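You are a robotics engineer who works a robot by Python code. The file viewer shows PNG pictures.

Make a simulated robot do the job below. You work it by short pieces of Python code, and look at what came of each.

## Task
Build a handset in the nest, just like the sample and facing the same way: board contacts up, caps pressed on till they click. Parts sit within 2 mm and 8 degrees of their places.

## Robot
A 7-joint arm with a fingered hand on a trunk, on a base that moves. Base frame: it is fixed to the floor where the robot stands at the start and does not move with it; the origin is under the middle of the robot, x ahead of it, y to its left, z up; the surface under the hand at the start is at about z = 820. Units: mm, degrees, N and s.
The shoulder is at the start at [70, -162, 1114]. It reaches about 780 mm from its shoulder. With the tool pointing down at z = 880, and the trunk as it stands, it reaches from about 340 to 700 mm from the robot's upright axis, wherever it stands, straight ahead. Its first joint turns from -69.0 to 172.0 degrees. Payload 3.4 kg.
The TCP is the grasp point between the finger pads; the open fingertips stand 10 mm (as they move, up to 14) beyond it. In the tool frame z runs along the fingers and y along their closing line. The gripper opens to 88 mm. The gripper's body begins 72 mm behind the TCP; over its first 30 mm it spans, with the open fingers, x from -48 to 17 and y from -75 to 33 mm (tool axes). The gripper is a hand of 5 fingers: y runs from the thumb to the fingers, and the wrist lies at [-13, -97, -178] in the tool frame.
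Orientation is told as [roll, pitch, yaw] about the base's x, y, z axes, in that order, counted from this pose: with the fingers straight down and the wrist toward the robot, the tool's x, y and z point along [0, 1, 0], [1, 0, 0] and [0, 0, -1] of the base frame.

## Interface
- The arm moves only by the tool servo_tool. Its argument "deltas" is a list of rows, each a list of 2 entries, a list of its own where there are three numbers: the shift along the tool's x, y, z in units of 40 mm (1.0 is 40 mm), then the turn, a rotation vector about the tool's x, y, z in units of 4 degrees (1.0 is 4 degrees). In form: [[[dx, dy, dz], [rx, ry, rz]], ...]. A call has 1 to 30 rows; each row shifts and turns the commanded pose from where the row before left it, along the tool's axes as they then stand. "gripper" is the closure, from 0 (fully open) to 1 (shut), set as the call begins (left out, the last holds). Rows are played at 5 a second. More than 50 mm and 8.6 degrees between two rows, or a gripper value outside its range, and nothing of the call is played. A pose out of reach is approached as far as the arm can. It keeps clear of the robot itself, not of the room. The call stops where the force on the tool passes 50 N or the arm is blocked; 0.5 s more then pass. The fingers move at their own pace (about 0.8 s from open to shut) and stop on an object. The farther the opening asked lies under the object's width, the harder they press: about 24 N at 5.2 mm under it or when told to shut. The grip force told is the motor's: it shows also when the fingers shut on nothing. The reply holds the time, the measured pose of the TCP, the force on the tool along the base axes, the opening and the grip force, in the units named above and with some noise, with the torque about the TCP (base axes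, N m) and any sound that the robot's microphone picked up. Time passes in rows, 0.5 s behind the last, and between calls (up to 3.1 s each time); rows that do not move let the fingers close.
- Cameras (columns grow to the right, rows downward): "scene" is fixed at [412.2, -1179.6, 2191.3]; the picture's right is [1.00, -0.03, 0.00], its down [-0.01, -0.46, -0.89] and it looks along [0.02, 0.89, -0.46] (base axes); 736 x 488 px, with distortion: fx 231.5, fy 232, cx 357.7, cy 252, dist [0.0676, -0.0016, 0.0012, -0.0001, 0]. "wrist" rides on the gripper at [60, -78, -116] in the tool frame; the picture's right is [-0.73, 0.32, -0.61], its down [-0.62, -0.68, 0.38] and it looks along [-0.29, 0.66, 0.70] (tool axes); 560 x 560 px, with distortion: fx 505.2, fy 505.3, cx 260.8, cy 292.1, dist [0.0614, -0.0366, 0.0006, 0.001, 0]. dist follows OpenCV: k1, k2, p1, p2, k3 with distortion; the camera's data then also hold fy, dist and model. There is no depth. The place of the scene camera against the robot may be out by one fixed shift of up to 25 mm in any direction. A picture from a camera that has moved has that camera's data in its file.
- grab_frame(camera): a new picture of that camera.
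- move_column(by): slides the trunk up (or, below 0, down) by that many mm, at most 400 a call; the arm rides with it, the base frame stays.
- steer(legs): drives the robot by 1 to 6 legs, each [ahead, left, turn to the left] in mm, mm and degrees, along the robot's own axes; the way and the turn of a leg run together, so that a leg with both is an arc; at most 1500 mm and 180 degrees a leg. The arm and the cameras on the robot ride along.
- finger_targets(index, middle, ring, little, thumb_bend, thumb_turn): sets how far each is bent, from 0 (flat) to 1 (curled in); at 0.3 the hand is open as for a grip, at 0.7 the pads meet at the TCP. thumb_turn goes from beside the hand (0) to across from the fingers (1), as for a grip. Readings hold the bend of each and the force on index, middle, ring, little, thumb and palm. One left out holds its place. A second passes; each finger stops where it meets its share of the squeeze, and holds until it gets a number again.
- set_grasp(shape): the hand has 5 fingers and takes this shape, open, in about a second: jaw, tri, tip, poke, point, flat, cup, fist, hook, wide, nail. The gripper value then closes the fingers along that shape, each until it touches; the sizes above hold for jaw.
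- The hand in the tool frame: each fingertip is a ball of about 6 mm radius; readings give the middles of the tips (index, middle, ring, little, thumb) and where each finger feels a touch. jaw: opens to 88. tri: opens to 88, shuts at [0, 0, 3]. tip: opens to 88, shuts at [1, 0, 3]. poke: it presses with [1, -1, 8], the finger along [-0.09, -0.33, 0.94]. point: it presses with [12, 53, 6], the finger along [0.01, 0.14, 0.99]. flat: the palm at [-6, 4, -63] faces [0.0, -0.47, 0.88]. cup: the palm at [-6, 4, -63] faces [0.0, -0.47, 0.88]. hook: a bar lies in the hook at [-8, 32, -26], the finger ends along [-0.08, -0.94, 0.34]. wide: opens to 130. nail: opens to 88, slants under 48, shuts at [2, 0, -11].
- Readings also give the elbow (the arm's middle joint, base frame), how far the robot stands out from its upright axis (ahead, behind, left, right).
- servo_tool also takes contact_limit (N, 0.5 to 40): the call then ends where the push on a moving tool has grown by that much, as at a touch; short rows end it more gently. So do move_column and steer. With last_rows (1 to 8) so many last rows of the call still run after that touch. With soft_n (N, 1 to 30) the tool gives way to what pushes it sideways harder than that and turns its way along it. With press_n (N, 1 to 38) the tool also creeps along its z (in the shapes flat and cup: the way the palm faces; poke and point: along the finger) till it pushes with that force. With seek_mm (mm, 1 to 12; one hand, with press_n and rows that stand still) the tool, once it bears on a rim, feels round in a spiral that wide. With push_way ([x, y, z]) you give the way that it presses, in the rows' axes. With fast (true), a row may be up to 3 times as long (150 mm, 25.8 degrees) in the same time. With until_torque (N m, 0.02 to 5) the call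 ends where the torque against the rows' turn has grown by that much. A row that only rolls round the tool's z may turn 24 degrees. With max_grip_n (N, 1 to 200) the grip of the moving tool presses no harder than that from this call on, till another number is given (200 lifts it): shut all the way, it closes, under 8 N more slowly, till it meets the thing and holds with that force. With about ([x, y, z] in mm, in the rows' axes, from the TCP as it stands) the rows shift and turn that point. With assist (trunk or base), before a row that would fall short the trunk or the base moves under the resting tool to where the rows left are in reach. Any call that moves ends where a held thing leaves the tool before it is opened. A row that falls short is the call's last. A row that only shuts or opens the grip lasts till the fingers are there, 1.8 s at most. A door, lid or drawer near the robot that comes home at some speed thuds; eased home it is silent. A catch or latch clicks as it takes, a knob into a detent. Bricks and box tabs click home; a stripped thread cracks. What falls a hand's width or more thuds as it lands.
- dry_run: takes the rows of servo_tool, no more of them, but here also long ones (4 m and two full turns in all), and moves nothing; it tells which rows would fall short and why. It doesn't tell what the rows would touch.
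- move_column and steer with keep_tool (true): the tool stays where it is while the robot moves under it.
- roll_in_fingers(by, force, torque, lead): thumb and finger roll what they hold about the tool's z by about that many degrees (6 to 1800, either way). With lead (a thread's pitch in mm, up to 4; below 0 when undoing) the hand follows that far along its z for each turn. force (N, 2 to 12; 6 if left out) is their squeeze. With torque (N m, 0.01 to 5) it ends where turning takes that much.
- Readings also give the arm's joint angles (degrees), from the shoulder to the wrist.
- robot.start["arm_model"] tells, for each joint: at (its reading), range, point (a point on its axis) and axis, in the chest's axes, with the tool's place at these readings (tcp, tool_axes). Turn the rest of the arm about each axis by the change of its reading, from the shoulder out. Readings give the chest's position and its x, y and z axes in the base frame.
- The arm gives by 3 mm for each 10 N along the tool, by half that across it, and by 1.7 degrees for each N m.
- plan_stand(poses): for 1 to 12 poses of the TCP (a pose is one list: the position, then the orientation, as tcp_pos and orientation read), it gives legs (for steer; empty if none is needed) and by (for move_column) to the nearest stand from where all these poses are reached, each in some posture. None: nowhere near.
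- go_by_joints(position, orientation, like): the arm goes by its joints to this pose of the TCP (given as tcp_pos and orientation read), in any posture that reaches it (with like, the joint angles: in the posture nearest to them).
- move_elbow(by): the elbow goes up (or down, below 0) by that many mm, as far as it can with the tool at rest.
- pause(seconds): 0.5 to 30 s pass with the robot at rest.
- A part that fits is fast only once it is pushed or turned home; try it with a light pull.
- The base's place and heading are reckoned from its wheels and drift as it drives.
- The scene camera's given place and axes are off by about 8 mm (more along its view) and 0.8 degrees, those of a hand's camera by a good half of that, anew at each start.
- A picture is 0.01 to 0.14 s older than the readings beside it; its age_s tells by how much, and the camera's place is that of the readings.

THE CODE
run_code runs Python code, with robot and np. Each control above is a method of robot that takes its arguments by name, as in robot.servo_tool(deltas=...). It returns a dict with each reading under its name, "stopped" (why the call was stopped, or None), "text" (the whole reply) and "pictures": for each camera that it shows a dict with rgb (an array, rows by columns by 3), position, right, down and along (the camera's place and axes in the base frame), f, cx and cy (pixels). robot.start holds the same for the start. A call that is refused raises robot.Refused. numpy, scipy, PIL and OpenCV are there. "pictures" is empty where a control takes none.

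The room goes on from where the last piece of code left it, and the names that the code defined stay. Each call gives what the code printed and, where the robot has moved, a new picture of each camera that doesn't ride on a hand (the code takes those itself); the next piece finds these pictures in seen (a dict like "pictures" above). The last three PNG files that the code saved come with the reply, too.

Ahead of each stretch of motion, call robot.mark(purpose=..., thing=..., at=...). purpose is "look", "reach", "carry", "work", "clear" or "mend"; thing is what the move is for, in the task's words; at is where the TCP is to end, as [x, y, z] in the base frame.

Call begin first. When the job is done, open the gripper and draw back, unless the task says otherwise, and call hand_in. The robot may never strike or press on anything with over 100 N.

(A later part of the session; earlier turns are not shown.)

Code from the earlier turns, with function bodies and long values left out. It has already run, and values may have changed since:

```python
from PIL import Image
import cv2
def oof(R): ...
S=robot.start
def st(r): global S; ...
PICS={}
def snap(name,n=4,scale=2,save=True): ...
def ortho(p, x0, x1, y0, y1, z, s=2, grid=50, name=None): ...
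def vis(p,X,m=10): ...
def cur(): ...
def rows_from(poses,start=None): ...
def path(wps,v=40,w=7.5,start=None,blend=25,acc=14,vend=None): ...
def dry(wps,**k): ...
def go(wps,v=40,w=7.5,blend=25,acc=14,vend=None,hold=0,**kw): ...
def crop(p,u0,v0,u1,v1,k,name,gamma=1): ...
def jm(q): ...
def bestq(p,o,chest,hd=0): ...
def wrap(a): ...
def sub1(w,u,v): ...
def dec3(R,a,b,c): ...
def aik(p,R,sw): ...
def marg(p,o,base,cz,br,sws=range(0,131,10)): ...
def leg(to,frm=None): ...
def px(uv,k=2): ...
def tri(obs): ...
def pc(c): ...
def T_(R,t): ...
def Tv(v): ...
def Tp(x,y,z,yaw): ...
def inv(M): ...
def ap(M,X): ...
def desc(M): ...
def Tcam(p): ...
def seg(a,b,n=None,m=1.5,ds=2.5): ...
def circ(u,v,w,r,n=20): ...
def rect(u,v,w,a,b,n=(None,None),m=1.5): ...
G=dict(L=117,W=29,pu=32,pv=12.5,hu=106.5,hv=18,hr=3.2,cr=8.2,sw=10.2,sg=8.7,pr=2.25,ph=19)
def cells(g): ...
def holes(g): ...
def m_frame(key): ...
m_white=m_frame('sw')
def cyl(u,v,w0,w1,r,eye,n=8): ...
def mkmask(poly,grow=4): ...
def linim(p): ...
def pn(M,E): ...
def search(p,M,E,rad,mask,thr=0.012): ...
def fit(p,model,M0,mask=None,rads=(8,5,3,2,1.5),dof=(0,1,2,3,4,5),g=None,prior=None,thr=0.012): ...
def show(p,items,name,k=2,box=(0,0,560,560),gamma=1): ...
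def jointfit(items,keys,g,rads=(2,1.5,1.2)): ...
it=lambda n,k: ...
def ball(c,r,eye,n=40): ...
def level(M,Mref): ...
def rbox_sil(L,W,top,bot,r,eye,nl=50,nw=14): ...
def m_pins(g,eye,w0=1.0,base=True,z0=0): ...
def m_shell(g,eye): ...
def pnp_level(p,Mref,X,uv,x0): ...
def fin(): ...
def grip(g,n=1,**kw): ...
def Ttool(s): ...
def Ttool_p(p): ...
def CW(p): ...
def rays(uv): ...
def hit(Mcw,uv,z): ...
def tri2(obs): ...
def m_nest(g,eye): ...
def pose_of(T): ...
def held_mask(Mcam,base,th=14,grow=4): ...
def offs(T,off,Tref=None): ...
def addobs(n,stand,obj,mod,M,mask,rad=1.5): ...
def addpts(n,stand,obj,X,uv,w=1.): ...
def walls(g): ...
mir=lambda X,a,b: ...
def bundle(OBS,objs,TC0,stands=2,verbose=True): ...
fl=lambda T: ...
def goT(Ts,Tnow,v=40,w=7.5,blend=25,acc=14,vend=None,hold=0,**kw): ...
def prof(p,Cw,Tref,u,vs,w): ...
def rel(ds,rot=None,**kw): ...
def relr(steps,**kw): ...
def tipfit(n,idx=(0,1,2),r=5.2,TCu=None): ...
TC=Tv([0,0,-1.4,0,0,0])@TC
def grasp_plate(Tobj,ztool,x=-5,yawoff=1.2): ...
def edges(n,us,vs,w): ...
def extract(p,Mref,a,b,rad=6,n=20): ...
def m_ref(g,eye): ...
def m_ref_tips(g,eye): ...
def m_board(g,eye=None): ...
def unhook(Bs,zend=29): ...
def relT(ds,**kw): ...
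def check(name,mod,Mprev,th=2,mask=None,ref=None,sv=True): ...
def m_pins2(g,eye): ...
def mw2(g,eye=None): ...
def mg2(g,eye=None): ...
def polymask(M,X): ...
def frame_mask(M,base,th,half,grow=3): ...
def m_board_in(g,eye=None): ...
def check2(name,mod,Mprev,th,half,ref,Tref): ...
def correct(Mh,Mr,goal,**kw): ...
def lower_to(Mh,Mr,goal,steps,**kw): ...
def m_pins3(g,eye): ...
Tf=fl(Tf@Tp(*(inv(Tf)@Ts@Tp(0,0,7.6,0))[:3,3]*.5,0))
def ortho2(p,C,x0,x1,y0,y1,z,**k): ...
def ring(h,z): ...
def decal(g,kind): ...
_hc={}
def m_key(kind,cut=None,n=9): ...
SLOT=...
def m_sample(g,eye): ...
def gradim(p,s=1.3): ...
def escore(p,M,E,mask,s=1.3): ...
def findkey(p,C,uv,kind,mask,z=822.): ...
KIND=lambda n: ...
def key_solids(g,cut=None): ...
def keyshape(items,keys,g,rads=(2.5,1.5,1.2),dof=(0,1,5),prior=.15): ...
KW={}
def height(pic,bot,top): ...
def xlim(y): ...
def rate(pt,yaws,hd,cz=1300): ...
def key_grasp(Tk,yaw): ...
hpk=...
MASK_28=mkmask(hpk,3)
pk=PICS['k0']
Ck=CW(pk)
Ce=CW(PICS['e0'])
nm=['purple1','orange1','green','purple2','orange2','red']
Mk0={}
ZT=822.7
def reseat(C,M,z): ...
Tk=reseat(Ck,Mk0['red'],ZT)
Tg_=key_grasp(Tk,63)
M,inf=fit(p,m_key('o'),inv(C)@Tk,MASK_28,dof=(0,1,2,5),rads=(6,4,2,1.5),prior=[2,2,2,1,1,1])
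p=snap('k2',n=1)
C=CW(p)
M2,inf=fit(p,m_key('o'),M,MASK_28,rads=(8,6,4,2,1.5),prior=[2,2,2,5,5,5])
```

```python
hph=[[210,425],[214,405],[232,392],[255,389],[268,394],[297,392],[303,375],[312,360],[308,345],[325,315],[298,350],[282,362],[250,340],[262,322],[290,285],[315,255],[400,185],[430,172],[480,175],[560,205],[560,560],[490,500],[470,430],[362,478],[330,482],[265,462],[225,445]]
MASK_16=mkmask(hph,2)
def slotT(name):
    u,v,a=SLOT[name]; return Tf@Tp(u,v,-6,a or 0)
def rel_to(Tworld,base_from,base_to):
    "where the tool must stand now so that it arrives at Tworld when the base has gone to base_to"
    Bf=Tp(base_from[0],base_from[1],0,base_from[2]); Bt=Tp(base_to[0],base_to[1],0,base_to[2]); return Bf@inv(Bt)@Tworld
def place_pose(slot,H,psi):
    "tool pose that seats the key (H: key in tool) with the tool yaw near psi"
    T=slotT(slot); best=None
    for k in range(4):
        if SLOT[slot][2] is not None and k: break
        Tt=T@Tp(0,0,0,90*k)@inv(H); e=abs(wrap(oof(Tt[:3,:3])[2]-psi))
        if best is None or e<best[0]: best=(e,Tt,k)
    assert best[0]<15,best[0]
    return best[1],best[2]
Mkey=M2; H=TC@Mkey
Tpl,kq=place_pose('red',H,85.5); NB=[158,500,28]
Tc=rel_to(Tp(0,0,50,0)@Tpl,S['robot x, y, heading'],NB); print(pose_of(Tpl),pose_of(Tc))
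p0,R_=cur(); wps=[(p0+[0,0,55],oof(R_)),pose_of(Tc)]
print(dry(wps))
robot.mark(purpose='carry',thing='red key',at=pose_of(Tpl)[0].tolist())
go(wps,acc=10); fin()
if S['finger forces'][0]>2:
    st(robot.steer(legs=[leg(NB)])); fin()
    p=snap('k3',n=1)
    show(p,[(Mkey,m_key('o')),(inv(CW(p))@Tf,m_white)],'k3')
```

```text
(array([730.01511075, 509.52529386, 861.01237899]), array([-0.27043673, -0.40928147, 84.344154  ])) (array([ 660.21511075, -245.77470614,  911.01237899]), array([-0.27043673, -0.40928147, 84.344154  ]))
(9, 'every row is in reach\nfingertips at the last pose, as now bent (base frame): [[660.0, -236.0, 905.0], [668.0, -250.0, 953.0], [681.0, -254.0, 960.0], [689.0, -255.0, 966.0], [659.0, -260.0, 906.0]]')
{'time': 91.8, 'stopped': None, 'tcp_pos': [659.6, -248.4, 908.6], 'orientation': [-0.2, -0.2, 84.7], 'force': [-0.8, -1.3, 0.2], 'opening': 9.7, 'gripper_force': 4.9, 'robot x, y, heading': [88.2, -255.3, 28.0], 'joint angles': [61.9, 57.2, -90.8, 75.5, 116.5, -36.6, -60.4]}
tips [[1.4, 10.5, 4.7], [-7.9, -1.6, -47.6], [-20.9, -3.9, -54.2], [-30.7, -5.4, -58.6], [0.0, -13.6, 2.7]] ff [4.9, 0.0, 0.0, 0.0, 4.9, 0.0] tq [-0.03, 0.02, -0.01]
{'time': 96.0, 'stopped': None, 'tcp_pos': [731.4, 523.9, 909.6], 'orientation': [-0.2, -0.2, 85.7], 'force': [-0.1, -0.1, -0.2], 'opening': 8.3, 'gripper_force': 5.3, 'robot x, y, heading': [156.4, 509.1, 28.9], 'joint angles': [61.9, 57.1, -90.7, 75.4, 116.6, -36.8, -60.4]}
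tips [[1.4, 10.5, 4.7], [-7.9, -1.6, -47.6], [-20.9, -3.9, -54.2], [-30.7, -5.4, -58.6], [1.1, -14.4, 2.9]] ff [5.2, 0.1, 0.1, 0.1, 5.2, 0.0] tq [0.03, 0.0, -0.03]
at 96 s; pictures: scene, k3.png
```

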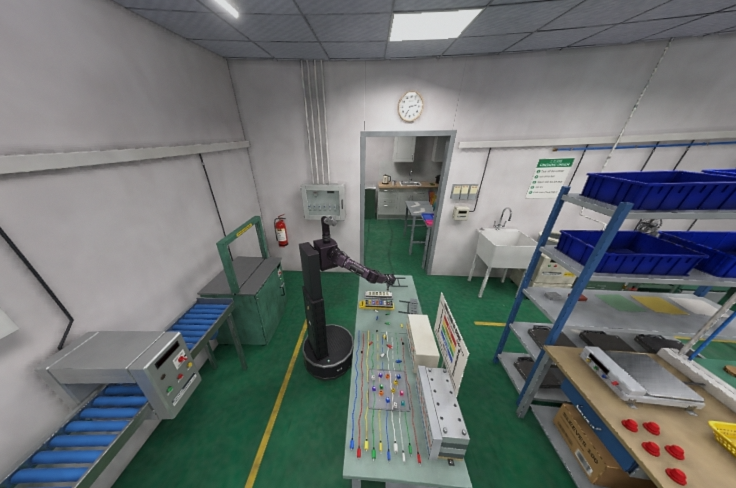

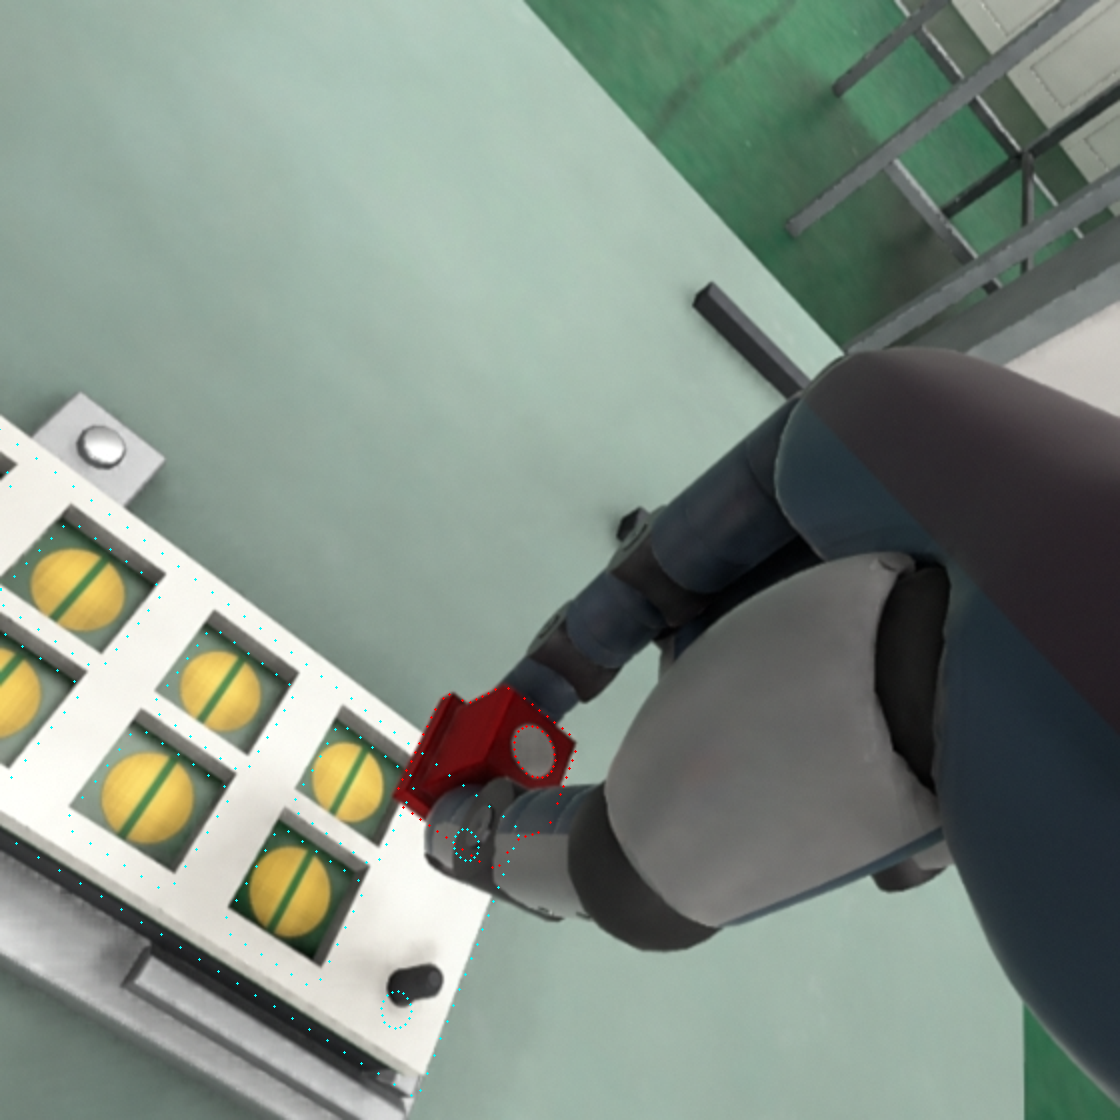

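```python
PLACED={}
def dil(m,g): return cv2.dilate(m.astype(np.uint8),np.ones((2*g+1,)*2,np.uint8))>0
def keymask(M,grow=3):
    m=np.zeros((560,560),bool)
    for V in key_solids(G): m|=polymask(M,V)
    return dil(m,grow)
def m_white2(g,eye=None): return np.vstack([rect(0,0,0,g['L'],g['W'],(90,24))]+[rect(u,v,0,g['sw'],g['sw'],(9,9),1.5) for u,v in cells(g)])
def fit_frame(p,Tg,base,Mkey=None,wide=False,mod=None):
    mod=mod or m_white2; C=CW(p); M0=inv(C)@Tg
    def mask(M):
        m=base.copy()
        if Mkey is not None: m|=keymask(Mkey)
        for s in PLACED: u,v,a=SLOT[s]; m|=dil(polymask(M@Tp(u,v,-6,0),key_solids(G)[1]),3)
        for u,v in holes(G): m|=dil(polymask(M@Tp(u,v,0,0),np.vstack([ring(3,0),ring(2.5,11.5)])),2)
        return m
    if wide:
        E=mod(G); cen=ap(inv(Tg),[C[:3,3]+C[:3,2]*150])[0]*[1,1,0]
        sc=[(escore(p,M0@Tp(a,b,0,0),E,base,2.5),a,b) for a in np.arange(-15,15.1,1) for b in np.arange(-15,15.1,1)]
        sc.sort(reverse=True); M0=M0@Tp(sc[0][1],sc[0][2],0,0)
    M,inf=fit(p,mod,M0,mask(M0),dof=(0,1,2,5),rads=(7,4,2.5) if wide else (5,3),prior=[3,3,1.5,1,1,.5])
    M,inf=fit(p,mod,M,mask(M),rads=(2,1.5),prior=[2,2,1.5,.08,.08,.5])
    return M,inf
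def fit_held(p,M0,kind,big=False):
    return fit(p,m_key(kind),M0,MASK_16,rads=(8,6,4,2,1.5) if big else (4,2.5,1.5),prior=[2,2,1,5,5,5],thr=.006)
def look_nest(name,slot,Mkey,wide=False,sv=True):
    global Tf
    p=snap(name,n=1,save=False); C=CW(p); kind='o' if SLOT[slot][2] is None else '^'
    Mk,ik_=fit_held(p,Mkey,kind); Mf,inf=fit_frame(p,Tf,MASK_16,Mk,wide)
    Tf=fl(C@Mf) if wide else Tf
    u,v,a=SLOT[slot]; D=inv(Mf@Tp(u,v,-6,(a or 0)+90*kq))@Mk; Du=Tp(0,0,0,(a or 0)+90*kq)@D@Tp(0,0,0,-(a or 0)-90*kq)
    print(name,'key in tool',desc(TC@Mk),ik_['mad'],ik_['inl'],ik_['n'],'| frame',desc(C@Mf),inf['mad'],inf['inl'],inf['n']); print('   key in pocket (u,v,z,r,p,y)',desc(Du))
    if sv: show(p,[(Mk,m_key(kind)),(Mf,inf['E'])],name,k=2 if wide else 4,box=(0,0,560,560) if wide else (90,220,350,520),gamma=.8)
    return Mk,Mf,desc(Du)
def tool_goal(slot,Mk,Mf,dz,off=(0,0)):
    "tool motion (in the present tool frame) that puts the key dz above its seat"
    u,v,a=SLOT[slot]; return TC@Mf@Tp(u+off[0],v+off[1],-6+dz,(a or 0)+90*kq)@inv(TC@Mk)
def goD(Ds,v=20,w=6,acc=8,vend=4,blend=10,**kw):
    Tnow=Ttool(S); return goT([Tnow@D for D in Ds],Tnow,v=v,w=w,acc=acc,vend=vend,blend=blend,**kw)
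Mkey,Mf,e=look_nest('k3','red',Mkey,True)
goD([tool_goal('red',Mkey,Mf,24),tool_goal('red',Mkey,Mf,9)])
Mkey,Mf,e=look_nest('k4','red',Mkey)
```

```text
k3 key in tool [   0.4    -1.21   16.19 -179.95   -0.37   90.21] 0.109 1.0 50 | frame [649.58 529.23 852.07   0.1   -0.05  -3.75] 0.038 1.0 274
   key in pocket (u,v,z,r,p,y) [ 1.49 11.71 47.09 -0.27 -0.07 -0.74]
{'time': 97.5, 'stopped': None, 'tcp_pos': [728.6, 515.9, 868.3], 'orientation': [-0.1, -0.2, 86.3], 'force': [0.1, -0.4, 0.2], 'opening': 8.3, 'gripper_force': 4.7, 'robot x, y, heading': [156.3, 509.1, 28.9], 'joint angles': [55.0, 54.5, -87.0, 68.8, 120.5, -36.3, -69.4]}
k4 key in tool [   1.54   -2.55   14.63 -179.12   -1.12   93.97] 0.195 0.83 52 | frame [649.79 530.5  850.8    0.13  -0.12  -3.72] 0.045 0.99 278
   key in pocket (u,v,z,r,p,y) [-1.98 -0.27  9.27 -1.08  0.86 -3.98]
at 98 s; pictures: scene, k3.png, k4.png
```

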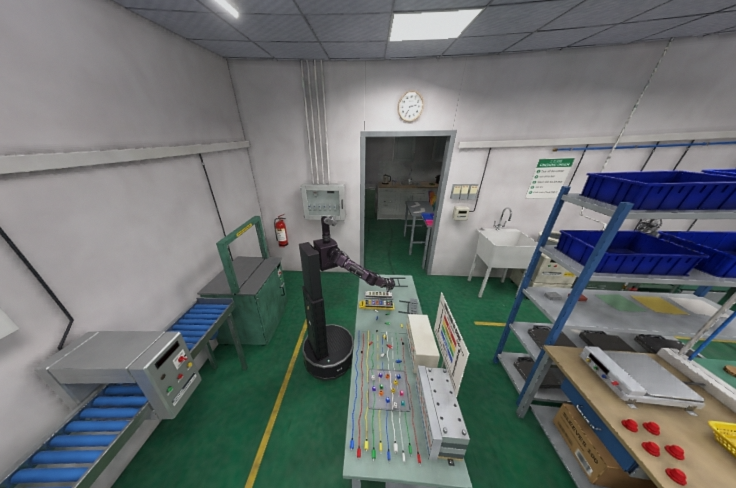

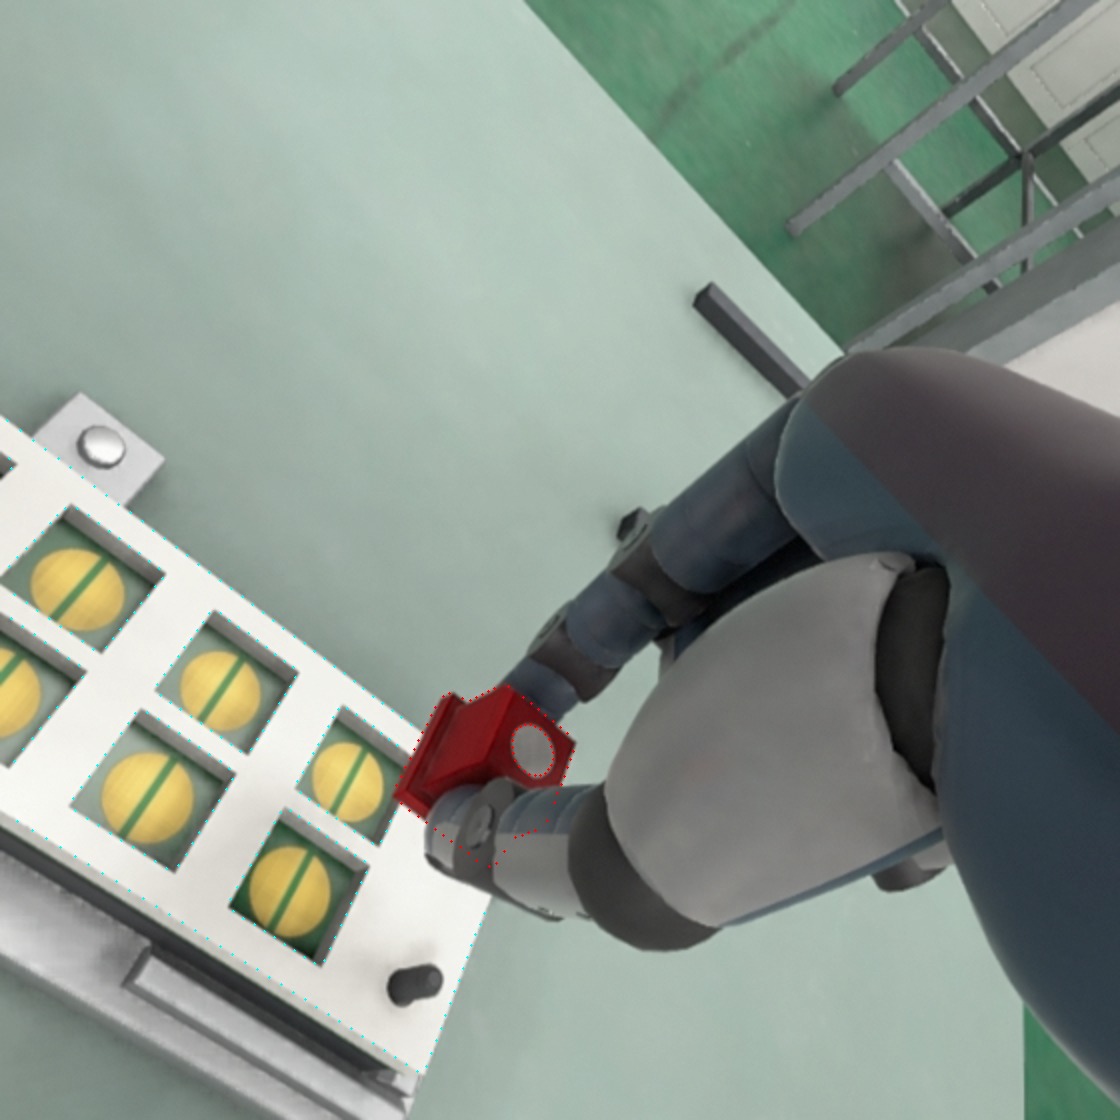

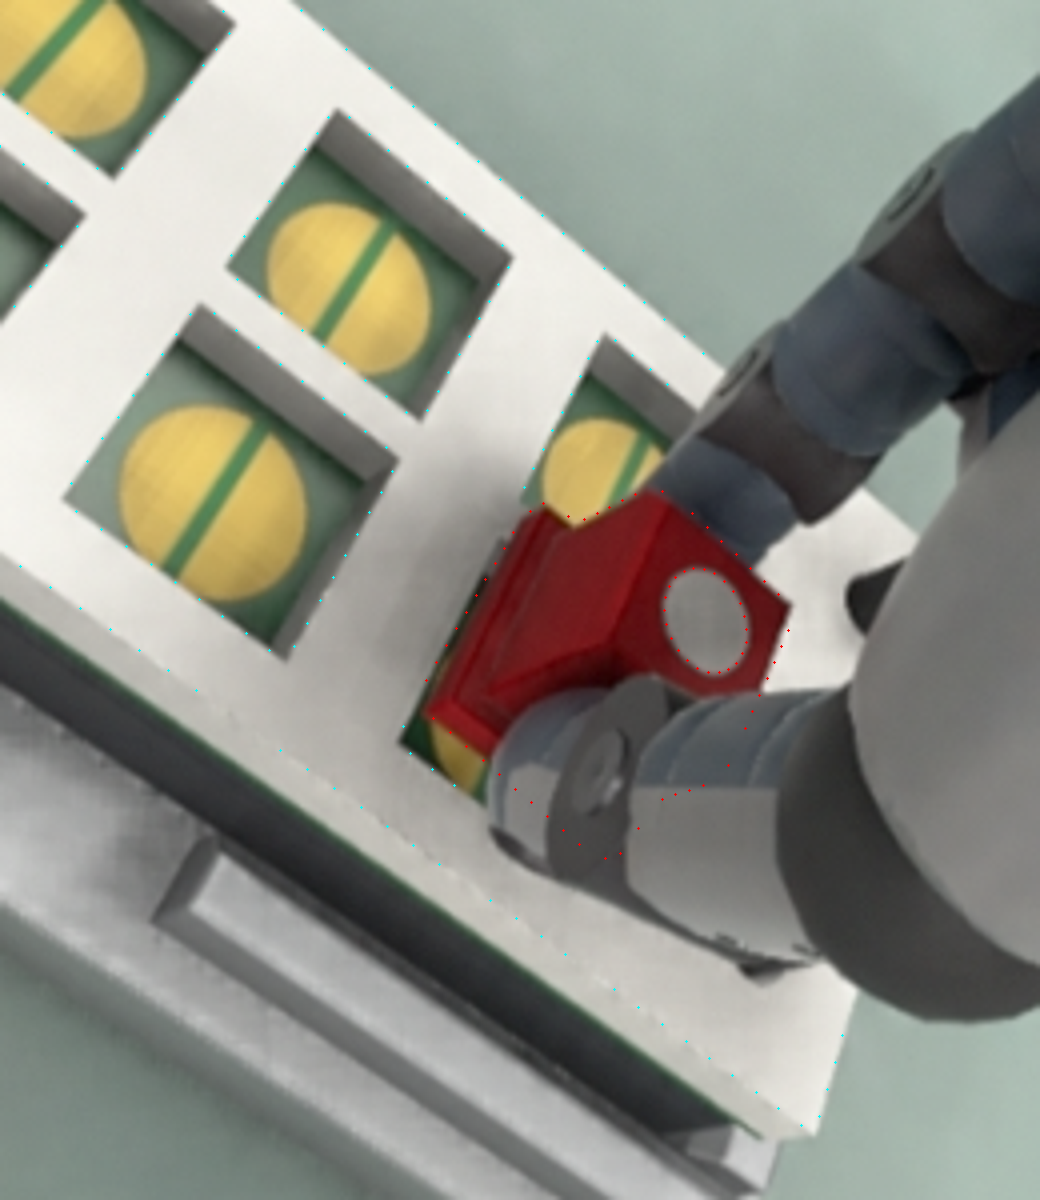

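```python
def fit(p,model,M0,mask=None,rads=(8,5,3,2,1.5),dof=(0,1,2,3,4,5),g=None,prior=None,thr=0.012,pre=None):
    g=g or G; M=M0.copy(); dof=list(dof); x=np.zeros(len(dof))
    def mk(x): v=np.zeros(6); v[dof]=x; return M0@Tv(v)
    Wp=np.zeros(len(dof)) if prior is None else .3/np.array(prior,float)[dof]
    for rad in rads:
        E=model(g,inv(M)[:3,3]); ok,q,n=search(p,M,E,rad,mask,thr); E,q,n=E[ok],q[ok],n[ok]
        f=lambda x:((pc(ap(mk(x),E[:,:3]))-q)*n).sum(1)
        for k in range(8):
            r=f(x); J=np.stack([(f(x+1e-3*e)-r)/1e-3 for e in np.eye(len(dof))],1); w=1/(1+(r/max(.3,rad/5 if k>1 else rad/2))**2)
            x=x-np.linalg.solve(J.T@(J*w[:,None])+np.diag(Wp**2+1e-6),J.T@(w*r)+Wp**2*x)
        M=mk(x)
    r=f(x)
    return M,dict(n=len(E),mad=round(float(np.median(np.abs(r))),3),inl=round(float((np.abs(r)<.7).mean()),2),E=E,q=q,nn=n,r=r)
def keyness(p,M):
    "picture that is bright where the colour is that of the key's faces"
    im=(p['rgb']/255.)**1.6; X=[[a,b,G['kh']] for a,b in ((5.6,5),(5.6,-5),(0,6),(0,-6),(-6.2,0))]; eye=inv(M)[:3,3]
    uv=pc(ap(M,X)); c=np.median([im[int(round(v)),int(round(u))] for u,v in uv],0); d=c-c.mean()
    if np.linalg.norm(d)<.18*np.linalg.norm(c): return p
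    d/=np.linalg.norm(d); sm=cv2.GaussianBlur(im,(0,0),.6); s=(sm@d)/(sm.sum(2)+.03); s0=(c@d)/(c.sum()+.03)
    raw=np.clip((im@d)/(c@d),0,1.0)
    q=dict(p); q['lin']=np.repeat((raw*np.clip(s/s0*2.5,0,1))[...,None],3,2)*.4; q.pop('g1.3',None); return q
def fit_held(p,M0,kind,big=False):
    q=keyness(p,M0)
    if big: return fit(q,m_key(kind),M0,MASK_16,rads=(8,6,4,2,1.5),prior=[1.5,1.5,.6,3,3,3],thr=.006)
    return fit(q,m_key(kind),M0,MASK_16,rads=(3,2,1.5),prior=[.4,.4,.15,.8,.8,1.5],thr=.006)
for nme in ('k2','k3','k4'):
    Mx,inf=fit_held(PICS[nme],M2,'o'); print(nme,desc(TC@Mx),inf['mad'],inf['inl'],inf['n'])
    Mx,inf=fit(PICS[nme],m_key('o'),M2,MASK_16,rads=(3,2,1.5),prior=[.4,.4,.15,.8,.8,1.5],thr=.006); print(nme,'plain',desc(TC@Mx),inf['mad'],inf['inl'],inf['n'])
Mkey,_=fit_held(PICS['k3'],M2,'o')
Mkey,Mf,e=look_nest('k4','red',Mkey)
Image.fromarray((keyness(PICS['k4'],Mkey)['lin'][280:480,150:350]*600).clip(0,255).astype(np.uint8)).resize((600,600)).save('c1.png')
```

```text
k2 [  0.    -1.28  15.87 179.56   0.32  88.07] 0.05 0.98 44
k2 plain [   0.21   -1.49   15.86 -179.72   -0.38   88.74] 0.113 1.0 50
k3 [  0.38  -1.3   15.85 179.45   0.29  91.12] 0.163 0.92 48
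k3 plain [  0.49  -1.37  15.93 179.93  -0.3   90.21] 0.104 1.0 50
k4 [  0.43  -1.39  15.84 179.55   0.04  90.33] 0.136 0.85 48
k4 plain [  0.45  -1.35  15.93 179.88  -0.3   90.  ] 0.107 1.0 50
k4 key in tool [  0.43  -1.27  15.82 179.5    0.4   90.56] 0.103 0.88 48 | frame [649.79 530.48 850.84   0.1   -0.1   -3.72] 0.049 0.99 280
   key in pocket (u,v,z,r,p,y) [-0.86  1.02  8.08  0.47 -0.55 -0.56]
at 98 s; pictures: k4.png, c1.png
```

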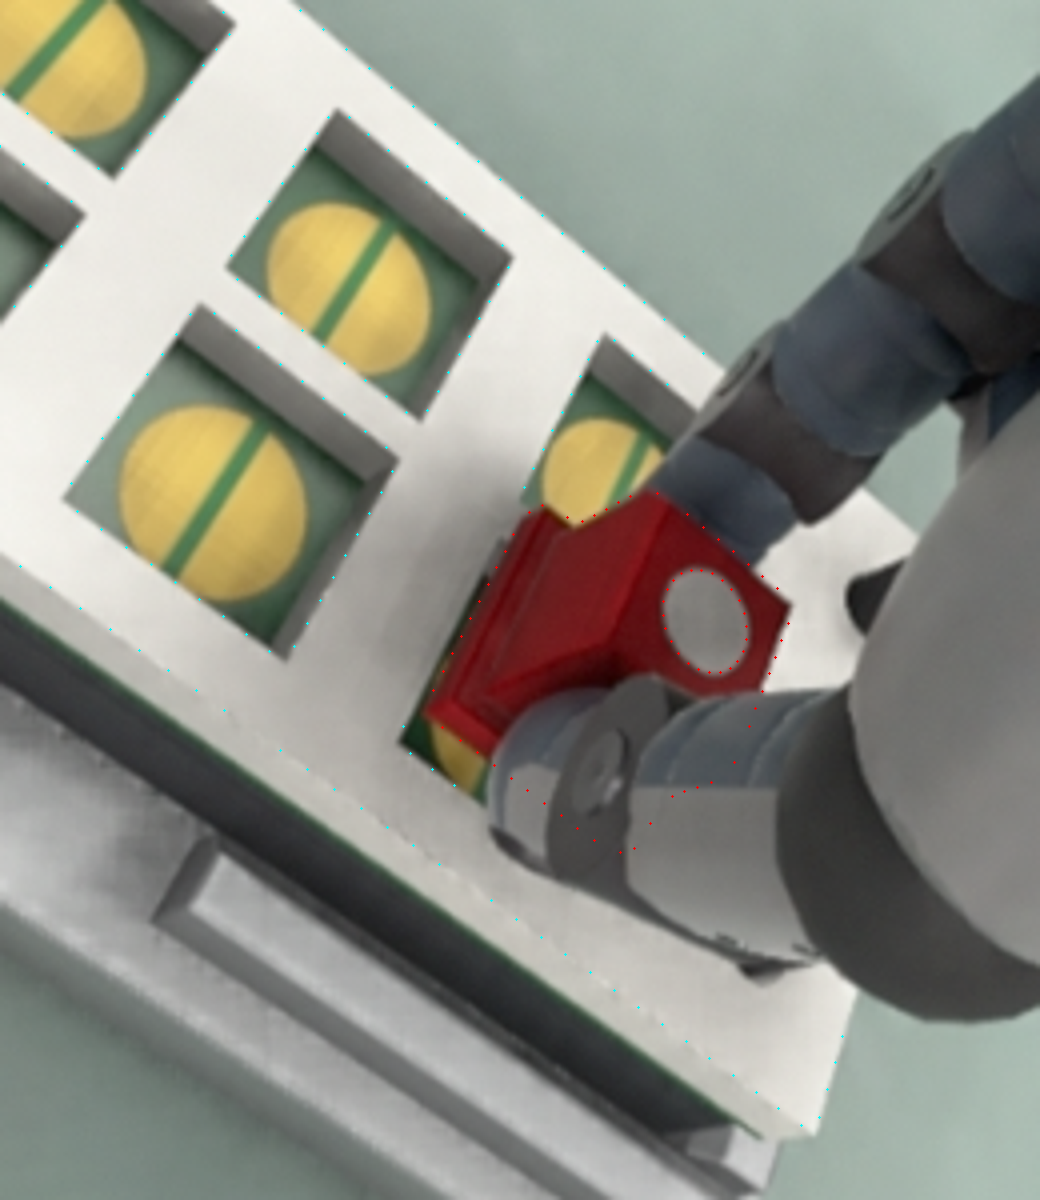

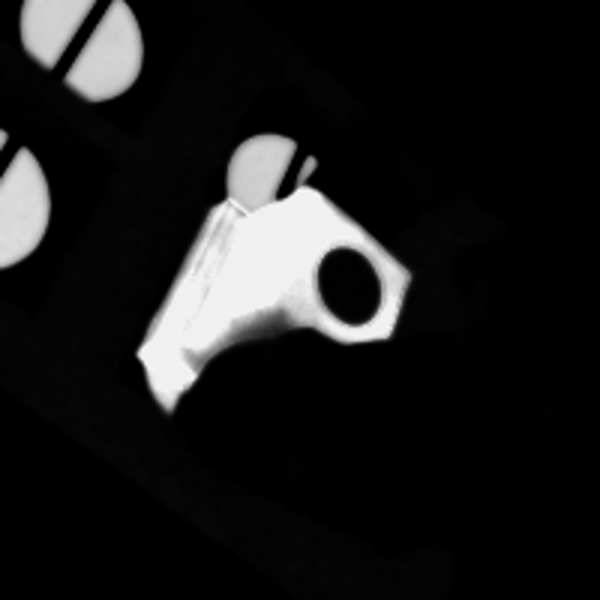

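```python
def fit_held(p,M0,kind,big=False):
    if big: return fit(p,m_key(kind),M0,MASK_16,rads=(8,6,4,2,1.5),prior=[1.5,1.5,.5,2,2,3],thr=.006)
    return fit(p,m_key(kind),M0,MASK_16,rads=(3,2,1.5),prior=[.4,.4,.15,.8,.8,1.5],thr=.006)
def stepD(Ds,**kw):
    return st(robot.servo_tool(deltas=rows_from([(D[:3,3],D[:3,:3]) for D in Ds],(np.zeros(3),np.eye(3))),**kw))
Mkey,_=fit_held(PICS['k4'],M2,'o')
stepD([tool_goal('red',Mkey,Mf,dz) for dz in (7.5,6.2,4.8,3.4,2.2)],contact_limit=3); fin()
Mkey,Mf,e=look_nest('k5','red',Mkey)
```

```text
{'time': 99.0, 'stopped': None, 'tcp_pos': [730.8, 513.4, 865.4], 'orientation': [-0.1, -0.7, 86.4], 'force': [-0.2, -0.1, 0.3], 'opening': 8.1, 'gripper_force': 4.9, 'robot x, y, heading': [156.3, 509.1, 28.9], 'joint angles': [53.8, 53.8, -85.6, 66.8, 122.0, -37.0, -71.9]}
tips [[0.9, 6.6, 2.8], [-7.9, -1.6, -47.6], [-20.9, -3.9, -54.2], [-30.1, -4.7, -59.0], [0.9, -11.3, 2.8]] ff [4.0, 0.0, 0.0, 0.1, 3.8, 0.1] tq [0.01, 0.0, -0.01]
k5 key in tool [  0.65  -1.64  15.93 179.22  -0.96  88.6 ] 0.142 0.98 47 | frame [649.97 529.83 851.46   0.06  -0.12  -3.64] 0.049 0.98 273
   key in pocket (u,v,z,r,p,y) [ 0.95  0.23  3.69 -0.35 -0.78  1.41]
at 99 s; pictures: scene, k5.png
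```

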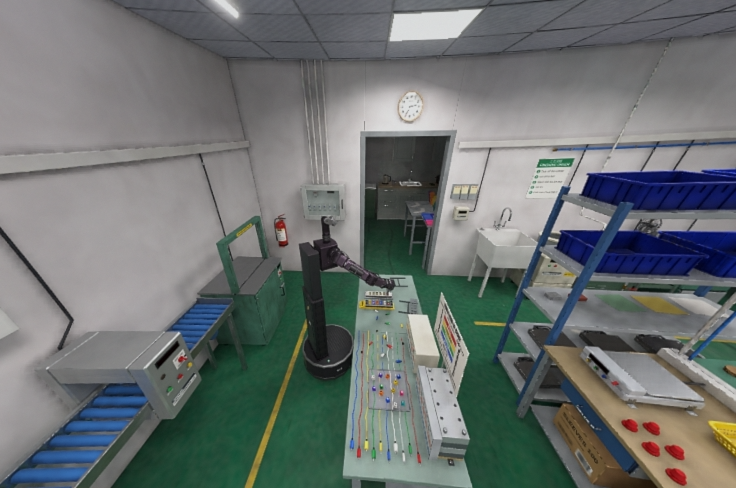

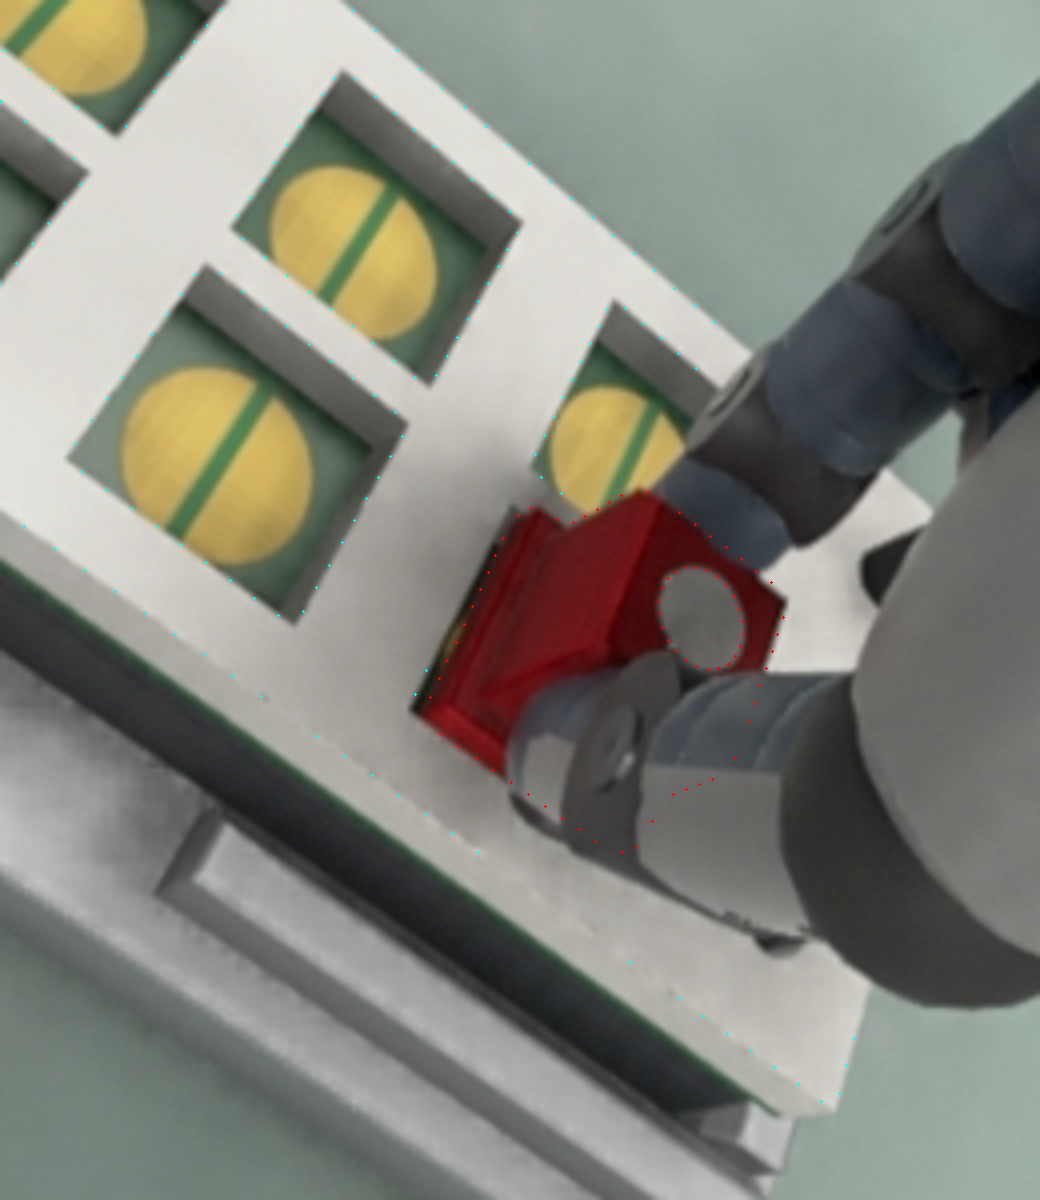

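```python
stepD([tool_goal('red',Mkey,Mf,dz,off=(.4,0)) for dz in (2.6,1.6)],contact_limit=3); fin()
Mkey,Mf,e=look_nest('k6','red',Mkey,sv=False)
robot.mark(purpose='clear',thing='red key',at=S['tcp_pos'])
grip(0.73)
def check_seated(name,slot,base=None):
    base=MASK_28 if base is None else base
    p=snap(name,n=1,save=False); C=CW(p); kind='o' if SLOT[slot][2] is None else '^'; PLACED[slot]=True
    Mf,inf=fit_frame(p,Tf,base|MASK_16); u,v,a=SLOT[slot]; M0=Mf@Tp(u,v,-6,a or 0)
    Mk,ik_=fit(p,m_key(kind,cut=8),M0,MASK_16,rads=(6,4,2,1.5),prior=[.5,.5,2,2,2,2],thr=.006)
    print(slot,'seated:',desc(inv(Mf@Tp(u,v,-6,0))@Mk@Tp(0,0,0,-(a or 0))),ik_['mad'],ik_['inl'],ik_['n'],'frame',desc(C@Mf),inf['mad'])
    show(p,[(Mk,m_key(kind,cut=8)),(Mf,inf['E'])],name,k=4,box=(90,220,350,520),gamma=.8)
check_seated('k7','red')
```

```text
{'time': 99.7, 'stopped': None, 'tcp_pos': [730.4, 512.9, 863.1], 'orientation': [0.8, -1.3, 85.2], 'force': [0.4, 0.3, 0.8], 'opening': 8.0, 'gripper_force': 5.2, 'robot x, y, heading': [156.3, 509.1, 28.9], 'joint angles': [53.0, 53.7, -84.7, 66.0, 123.2, -37.2, -72.3]}
tips [[0.9, 6.6, 2.8], [-7.9, -1.6, -47.6], [-20.9, -3.9, -54.2], [-30.1, -4.7, -59.0], [0.5, -10.6, 2.0]] ff [4.1, 0.0, 0.0, 0.0, 3.5, 0.1] tq [0.04, -0.03, 0.0]
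k6 key in tool [   0.91   -1.58   15.92 -179.47   -1.24   88.85] 0.13 0.96 47 | frame [650.06 529.93 851.27   0.15  -0.12  -3.87] 0.053 0.98 265
   key in pocket (u,v,z,r,p,y) [ 0.31  0.04  2.01 -0.08  1.36  0.3 ]
{'time': 101.1, 'stopped': None, 'tcp_pos': [730.5, 512.9, 863.2], 'orientation': [0.8, -1.3, 85.2], 'force': [0.1, 0.8, 0.0], 'opening': 24.6, 'gripper_force': 0.0, 'robot x, y, heading': [156.3, 509.1, 28.9], 'joint angles': [53.0, 53.5, -84.8, 65.8, 123.1, -37.2, -72.3]}
tips [[-0.1, 17.8, 2.8], [-7.3, -2.9, -40.1], [-21.0, -5.3, -47.2], [-30.0, -7.2, -52.4], [-0.2, -18.0, 1.3]] ff [0.1, 0.1, 0.0, 0.0, 0.0, 0.1] tq [0.01, 0.0, -0.01]
red seated: [ 0.52 -0.08 -0.81 -0.13 -0.32  0.14] 0.12 0.93 45 frame [650.21 529.01 851.88   0.12  -0.08  -3.88] 0.045
at 101 s; pictures: scene, k7.png
```

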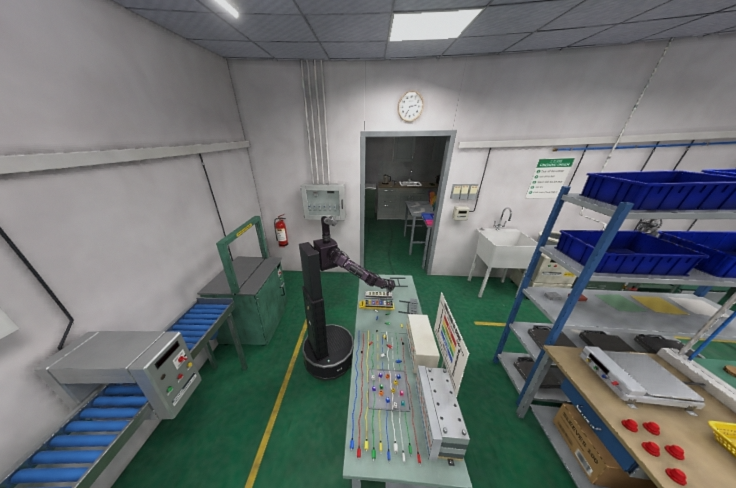

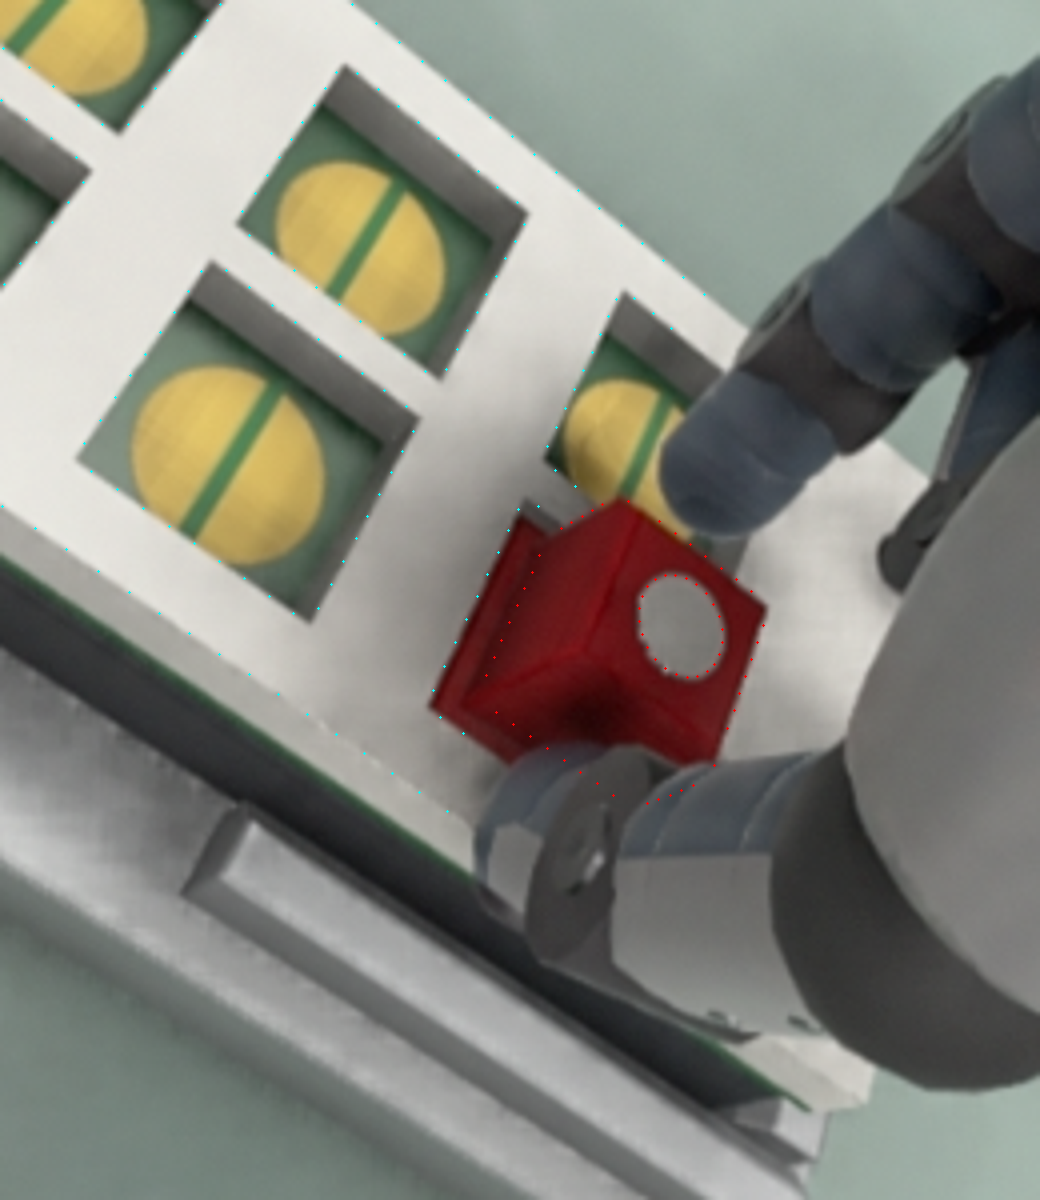

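```python
def on_x(uv,x):
    d=TC[:3,:3]@rays([uv])[0]; o=TC[:3,3]; return (o+d*(x-o[0])/d[0]).round(1)
cz4=lambda u:(np.array(u,float)+.5)/4-.5+[90,220]
print('open 24.6: index DIP',on_x(cz4((790,320)),5.5),'PIP',on_x(cz4((955,135)),7),'thumb IP',on_x(cz4((590,860)),7.5))
print('holding: index DIP',on_x(cz4((735,375)),6.5),'thumb IP',on_x(cz4((605,775)),8))
CZ=1300; HD=28.
def stand_for(pt,yaw,side,hd=None,want=22,dys=range(-100,351,25),gap=35):
    hd=HD if hd is None else hd; out=[]
    for dy in dys:
        by=pt[1]+dy; base=[xlim(by)-gap,by,hd]
        m=min(marg([pt[0],pt[1],z],[0,0,yaw],base,CZ,-1,range(20,111,15))[0] for z in (pt[2],pt[2]+65))
        out.append((min(m,want)+side*dy*.008,round(m),base))
    out.sort(key=lambda o:-o[0]); return out[0][2],out[0][1]
del KW['red']
Tk=KW['green']; Tg_=key_grasp(Tp(0,0,ZT-824,0)@Tk,6); print(stand_for(Tg_[:3,3],6,+1),stand_for(slotT('green')[:3,3]+[0,0,18],-4.5,-1))
```

```text
open 24.6: index DIP [ 5.5 25.1 -7.7] PIP [  7.   35.9 -24.8] thumb IP [  7.5 -28.5 -14.8]
holding: index DIP [ 6.5 19.6 -4.3] thumb IP [  8.  -22.2 -13.3]
([np.float64(118.28772461274178), np.float64(26.096557659272605), 28.0], 29) ([np.float64(165.11736444009546), np.float64(611.4670555011933), 28.0], 23)
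at 101 s; pictures: none, as the robot has not moved
```

```python
ZG=18.3; XG=0.7; YG=-1.0
KW={n:reseat(CW(PICS['e0']),inv(CW(PICS['e0']))@T,ZT) for n,T in KW.items()}
def base_now(): return S['robot x, y, heading']
def travel(Tarr,base,lift=45,gripper=None,held=False):
    "rise, bring the arm to the pose that it needs on arrival, and drive"
    Tc=rel_to(Tarr,base_now(),base); p0,R_=cur(); pc_,oc=pose_of(Tc); o0=oof(R_)
    oc[2]=base_now()[2]+(wrap(oc[2]-base_now()[2]-45)+45); o0[2]=base_now()[2]+(wrap(o0[2]-base_now()[2]-45)+45)
    wps=[(p0+[0,0,lift],o0),(pc_,oc)]
    n,t=dry(wps)
    if 'every row is in reach' not in t: print(t); raise RuntimeError('out of reach')
    go(wps,acc=11,blend=18)
    if S['stopped']: raise RuntimeError('stopped')
    if held and S['finger forces'][0]<1.5: fin(); raise RuntimeError('lost it')
    st(robot.steer(legs=[leg(base)]))
    if S['stopped']: raise RuntimeError('stopped')
def locate_keys(name,mask=None,sv=True):
    global KW
    mask=MASK_28|MASK_16 if mask is None else mask
    p=snap(name,n=1,save=False); C=CW(p); Ci=inv(C); vis_=[]
    for n,T in KW.items():
        uv=pc(ap(Ci@T,[[0,0,12.]]))[0]
        if (uv>15).all() and (uv<545).all() and not mask[int(uv[1]),int(uv[0])]: vis_.append(n)
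    Es=[]
    for n in vis_:
        E=m_key(KIND(n))(G,inv(Ci@KW[n])[:3,3]); Es.append(np.c_[ap(KW[n],E[:,:3]),E[:,3:]@KW[n][:3,:3].T])
    E=np.vstack(Es); cen=np.r_[E[:,:2].mean(0),0]
    sc=sorted([(escore(p,Ci@Tp(a,b,0,0),E,mask,2.),a,b) for a in np.arange(-16,16.1,1) for b in np.arange(-16,16.1,1)],reverse=True)
    E0=E.copy(); E0[:,:3]-=cen
    M,inf=fit(p,lambda g,e:E0,Ci@Tp(cen[0]+sc[0][1],cen[1]+sc[0][2],0,0),mask,dof=(0,1,5),rads=(6,4,2.5,1.5))
    D=fl(C@M)@Tp(-cen[0],-cen[1],0,0); KW={n:fl(D@T) for n,T in KW.items()}
    print(name,'seen',vis_,'drift',(ap(D,[cen])[0]-cen)[:2].round(1),desc(D)[5],inf['mad'],inf['inl'])
    if sv: show(p,[(Ci@KW[n],m_key(KIND(n))) for n in KW],name)
    return p
def to_tray(key,yaw,base=None,above=62):
    Tg=key_grasp(KW[key],yaw)
    if base is None: base,m=stand_for(Tg[:3,3],oof(Tg[:3,:3])[2],+1); print('stand',np.round(base),m)
    robot.mark(purpose='reach',thing=key.rstrip('12')+' key',at=Tg[:3,3].tolist())
    travel(Tp(0,0,above,0)@Tg,base)
    return locate_keys('t_'+key)
p=to_tray('green',6)
```

```text
stand [118.  27.  28.] 31
{'time': 105.3, 'stopped': None, 'tcp_pos': [629.7, 167.2, 902.5], 'orientation': [0.0, -0.1, 6.6], 'force': [-0.1, -0.8, -0.8], 'opening': 24.6, 'gripper_force': 0.0, 'robot x, y, heading': [156.3, 509.1, 28.9], 'joint angles': [74.4, 105.2, -130.5, 100.0, -11.5, -11.9, 109.9]}
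{'time': 108.6, 'stopped': None, 'tcp_pos': [589.4, -325.9, 903.9], 'orientation': [-0.1, -0.2, 5.7], 'force': [-0.6, -0.6, 1.0], 'opening': 24.6, 'gripper_force': 0.0, 'robot x, y, heading': [127.1, 28.4, 28.2], 'joint angles': [74.4, 105.2, -130.6, 99.9, -11.5, -11.8, 109.9]}
t_green seen ['orange1', 'blue1', 'yellow1', 'green', 'orange2'] drift [6.4 3.4] 0.44 0.186 0.98
at 109 s; pictures: scene, t_green.png
```

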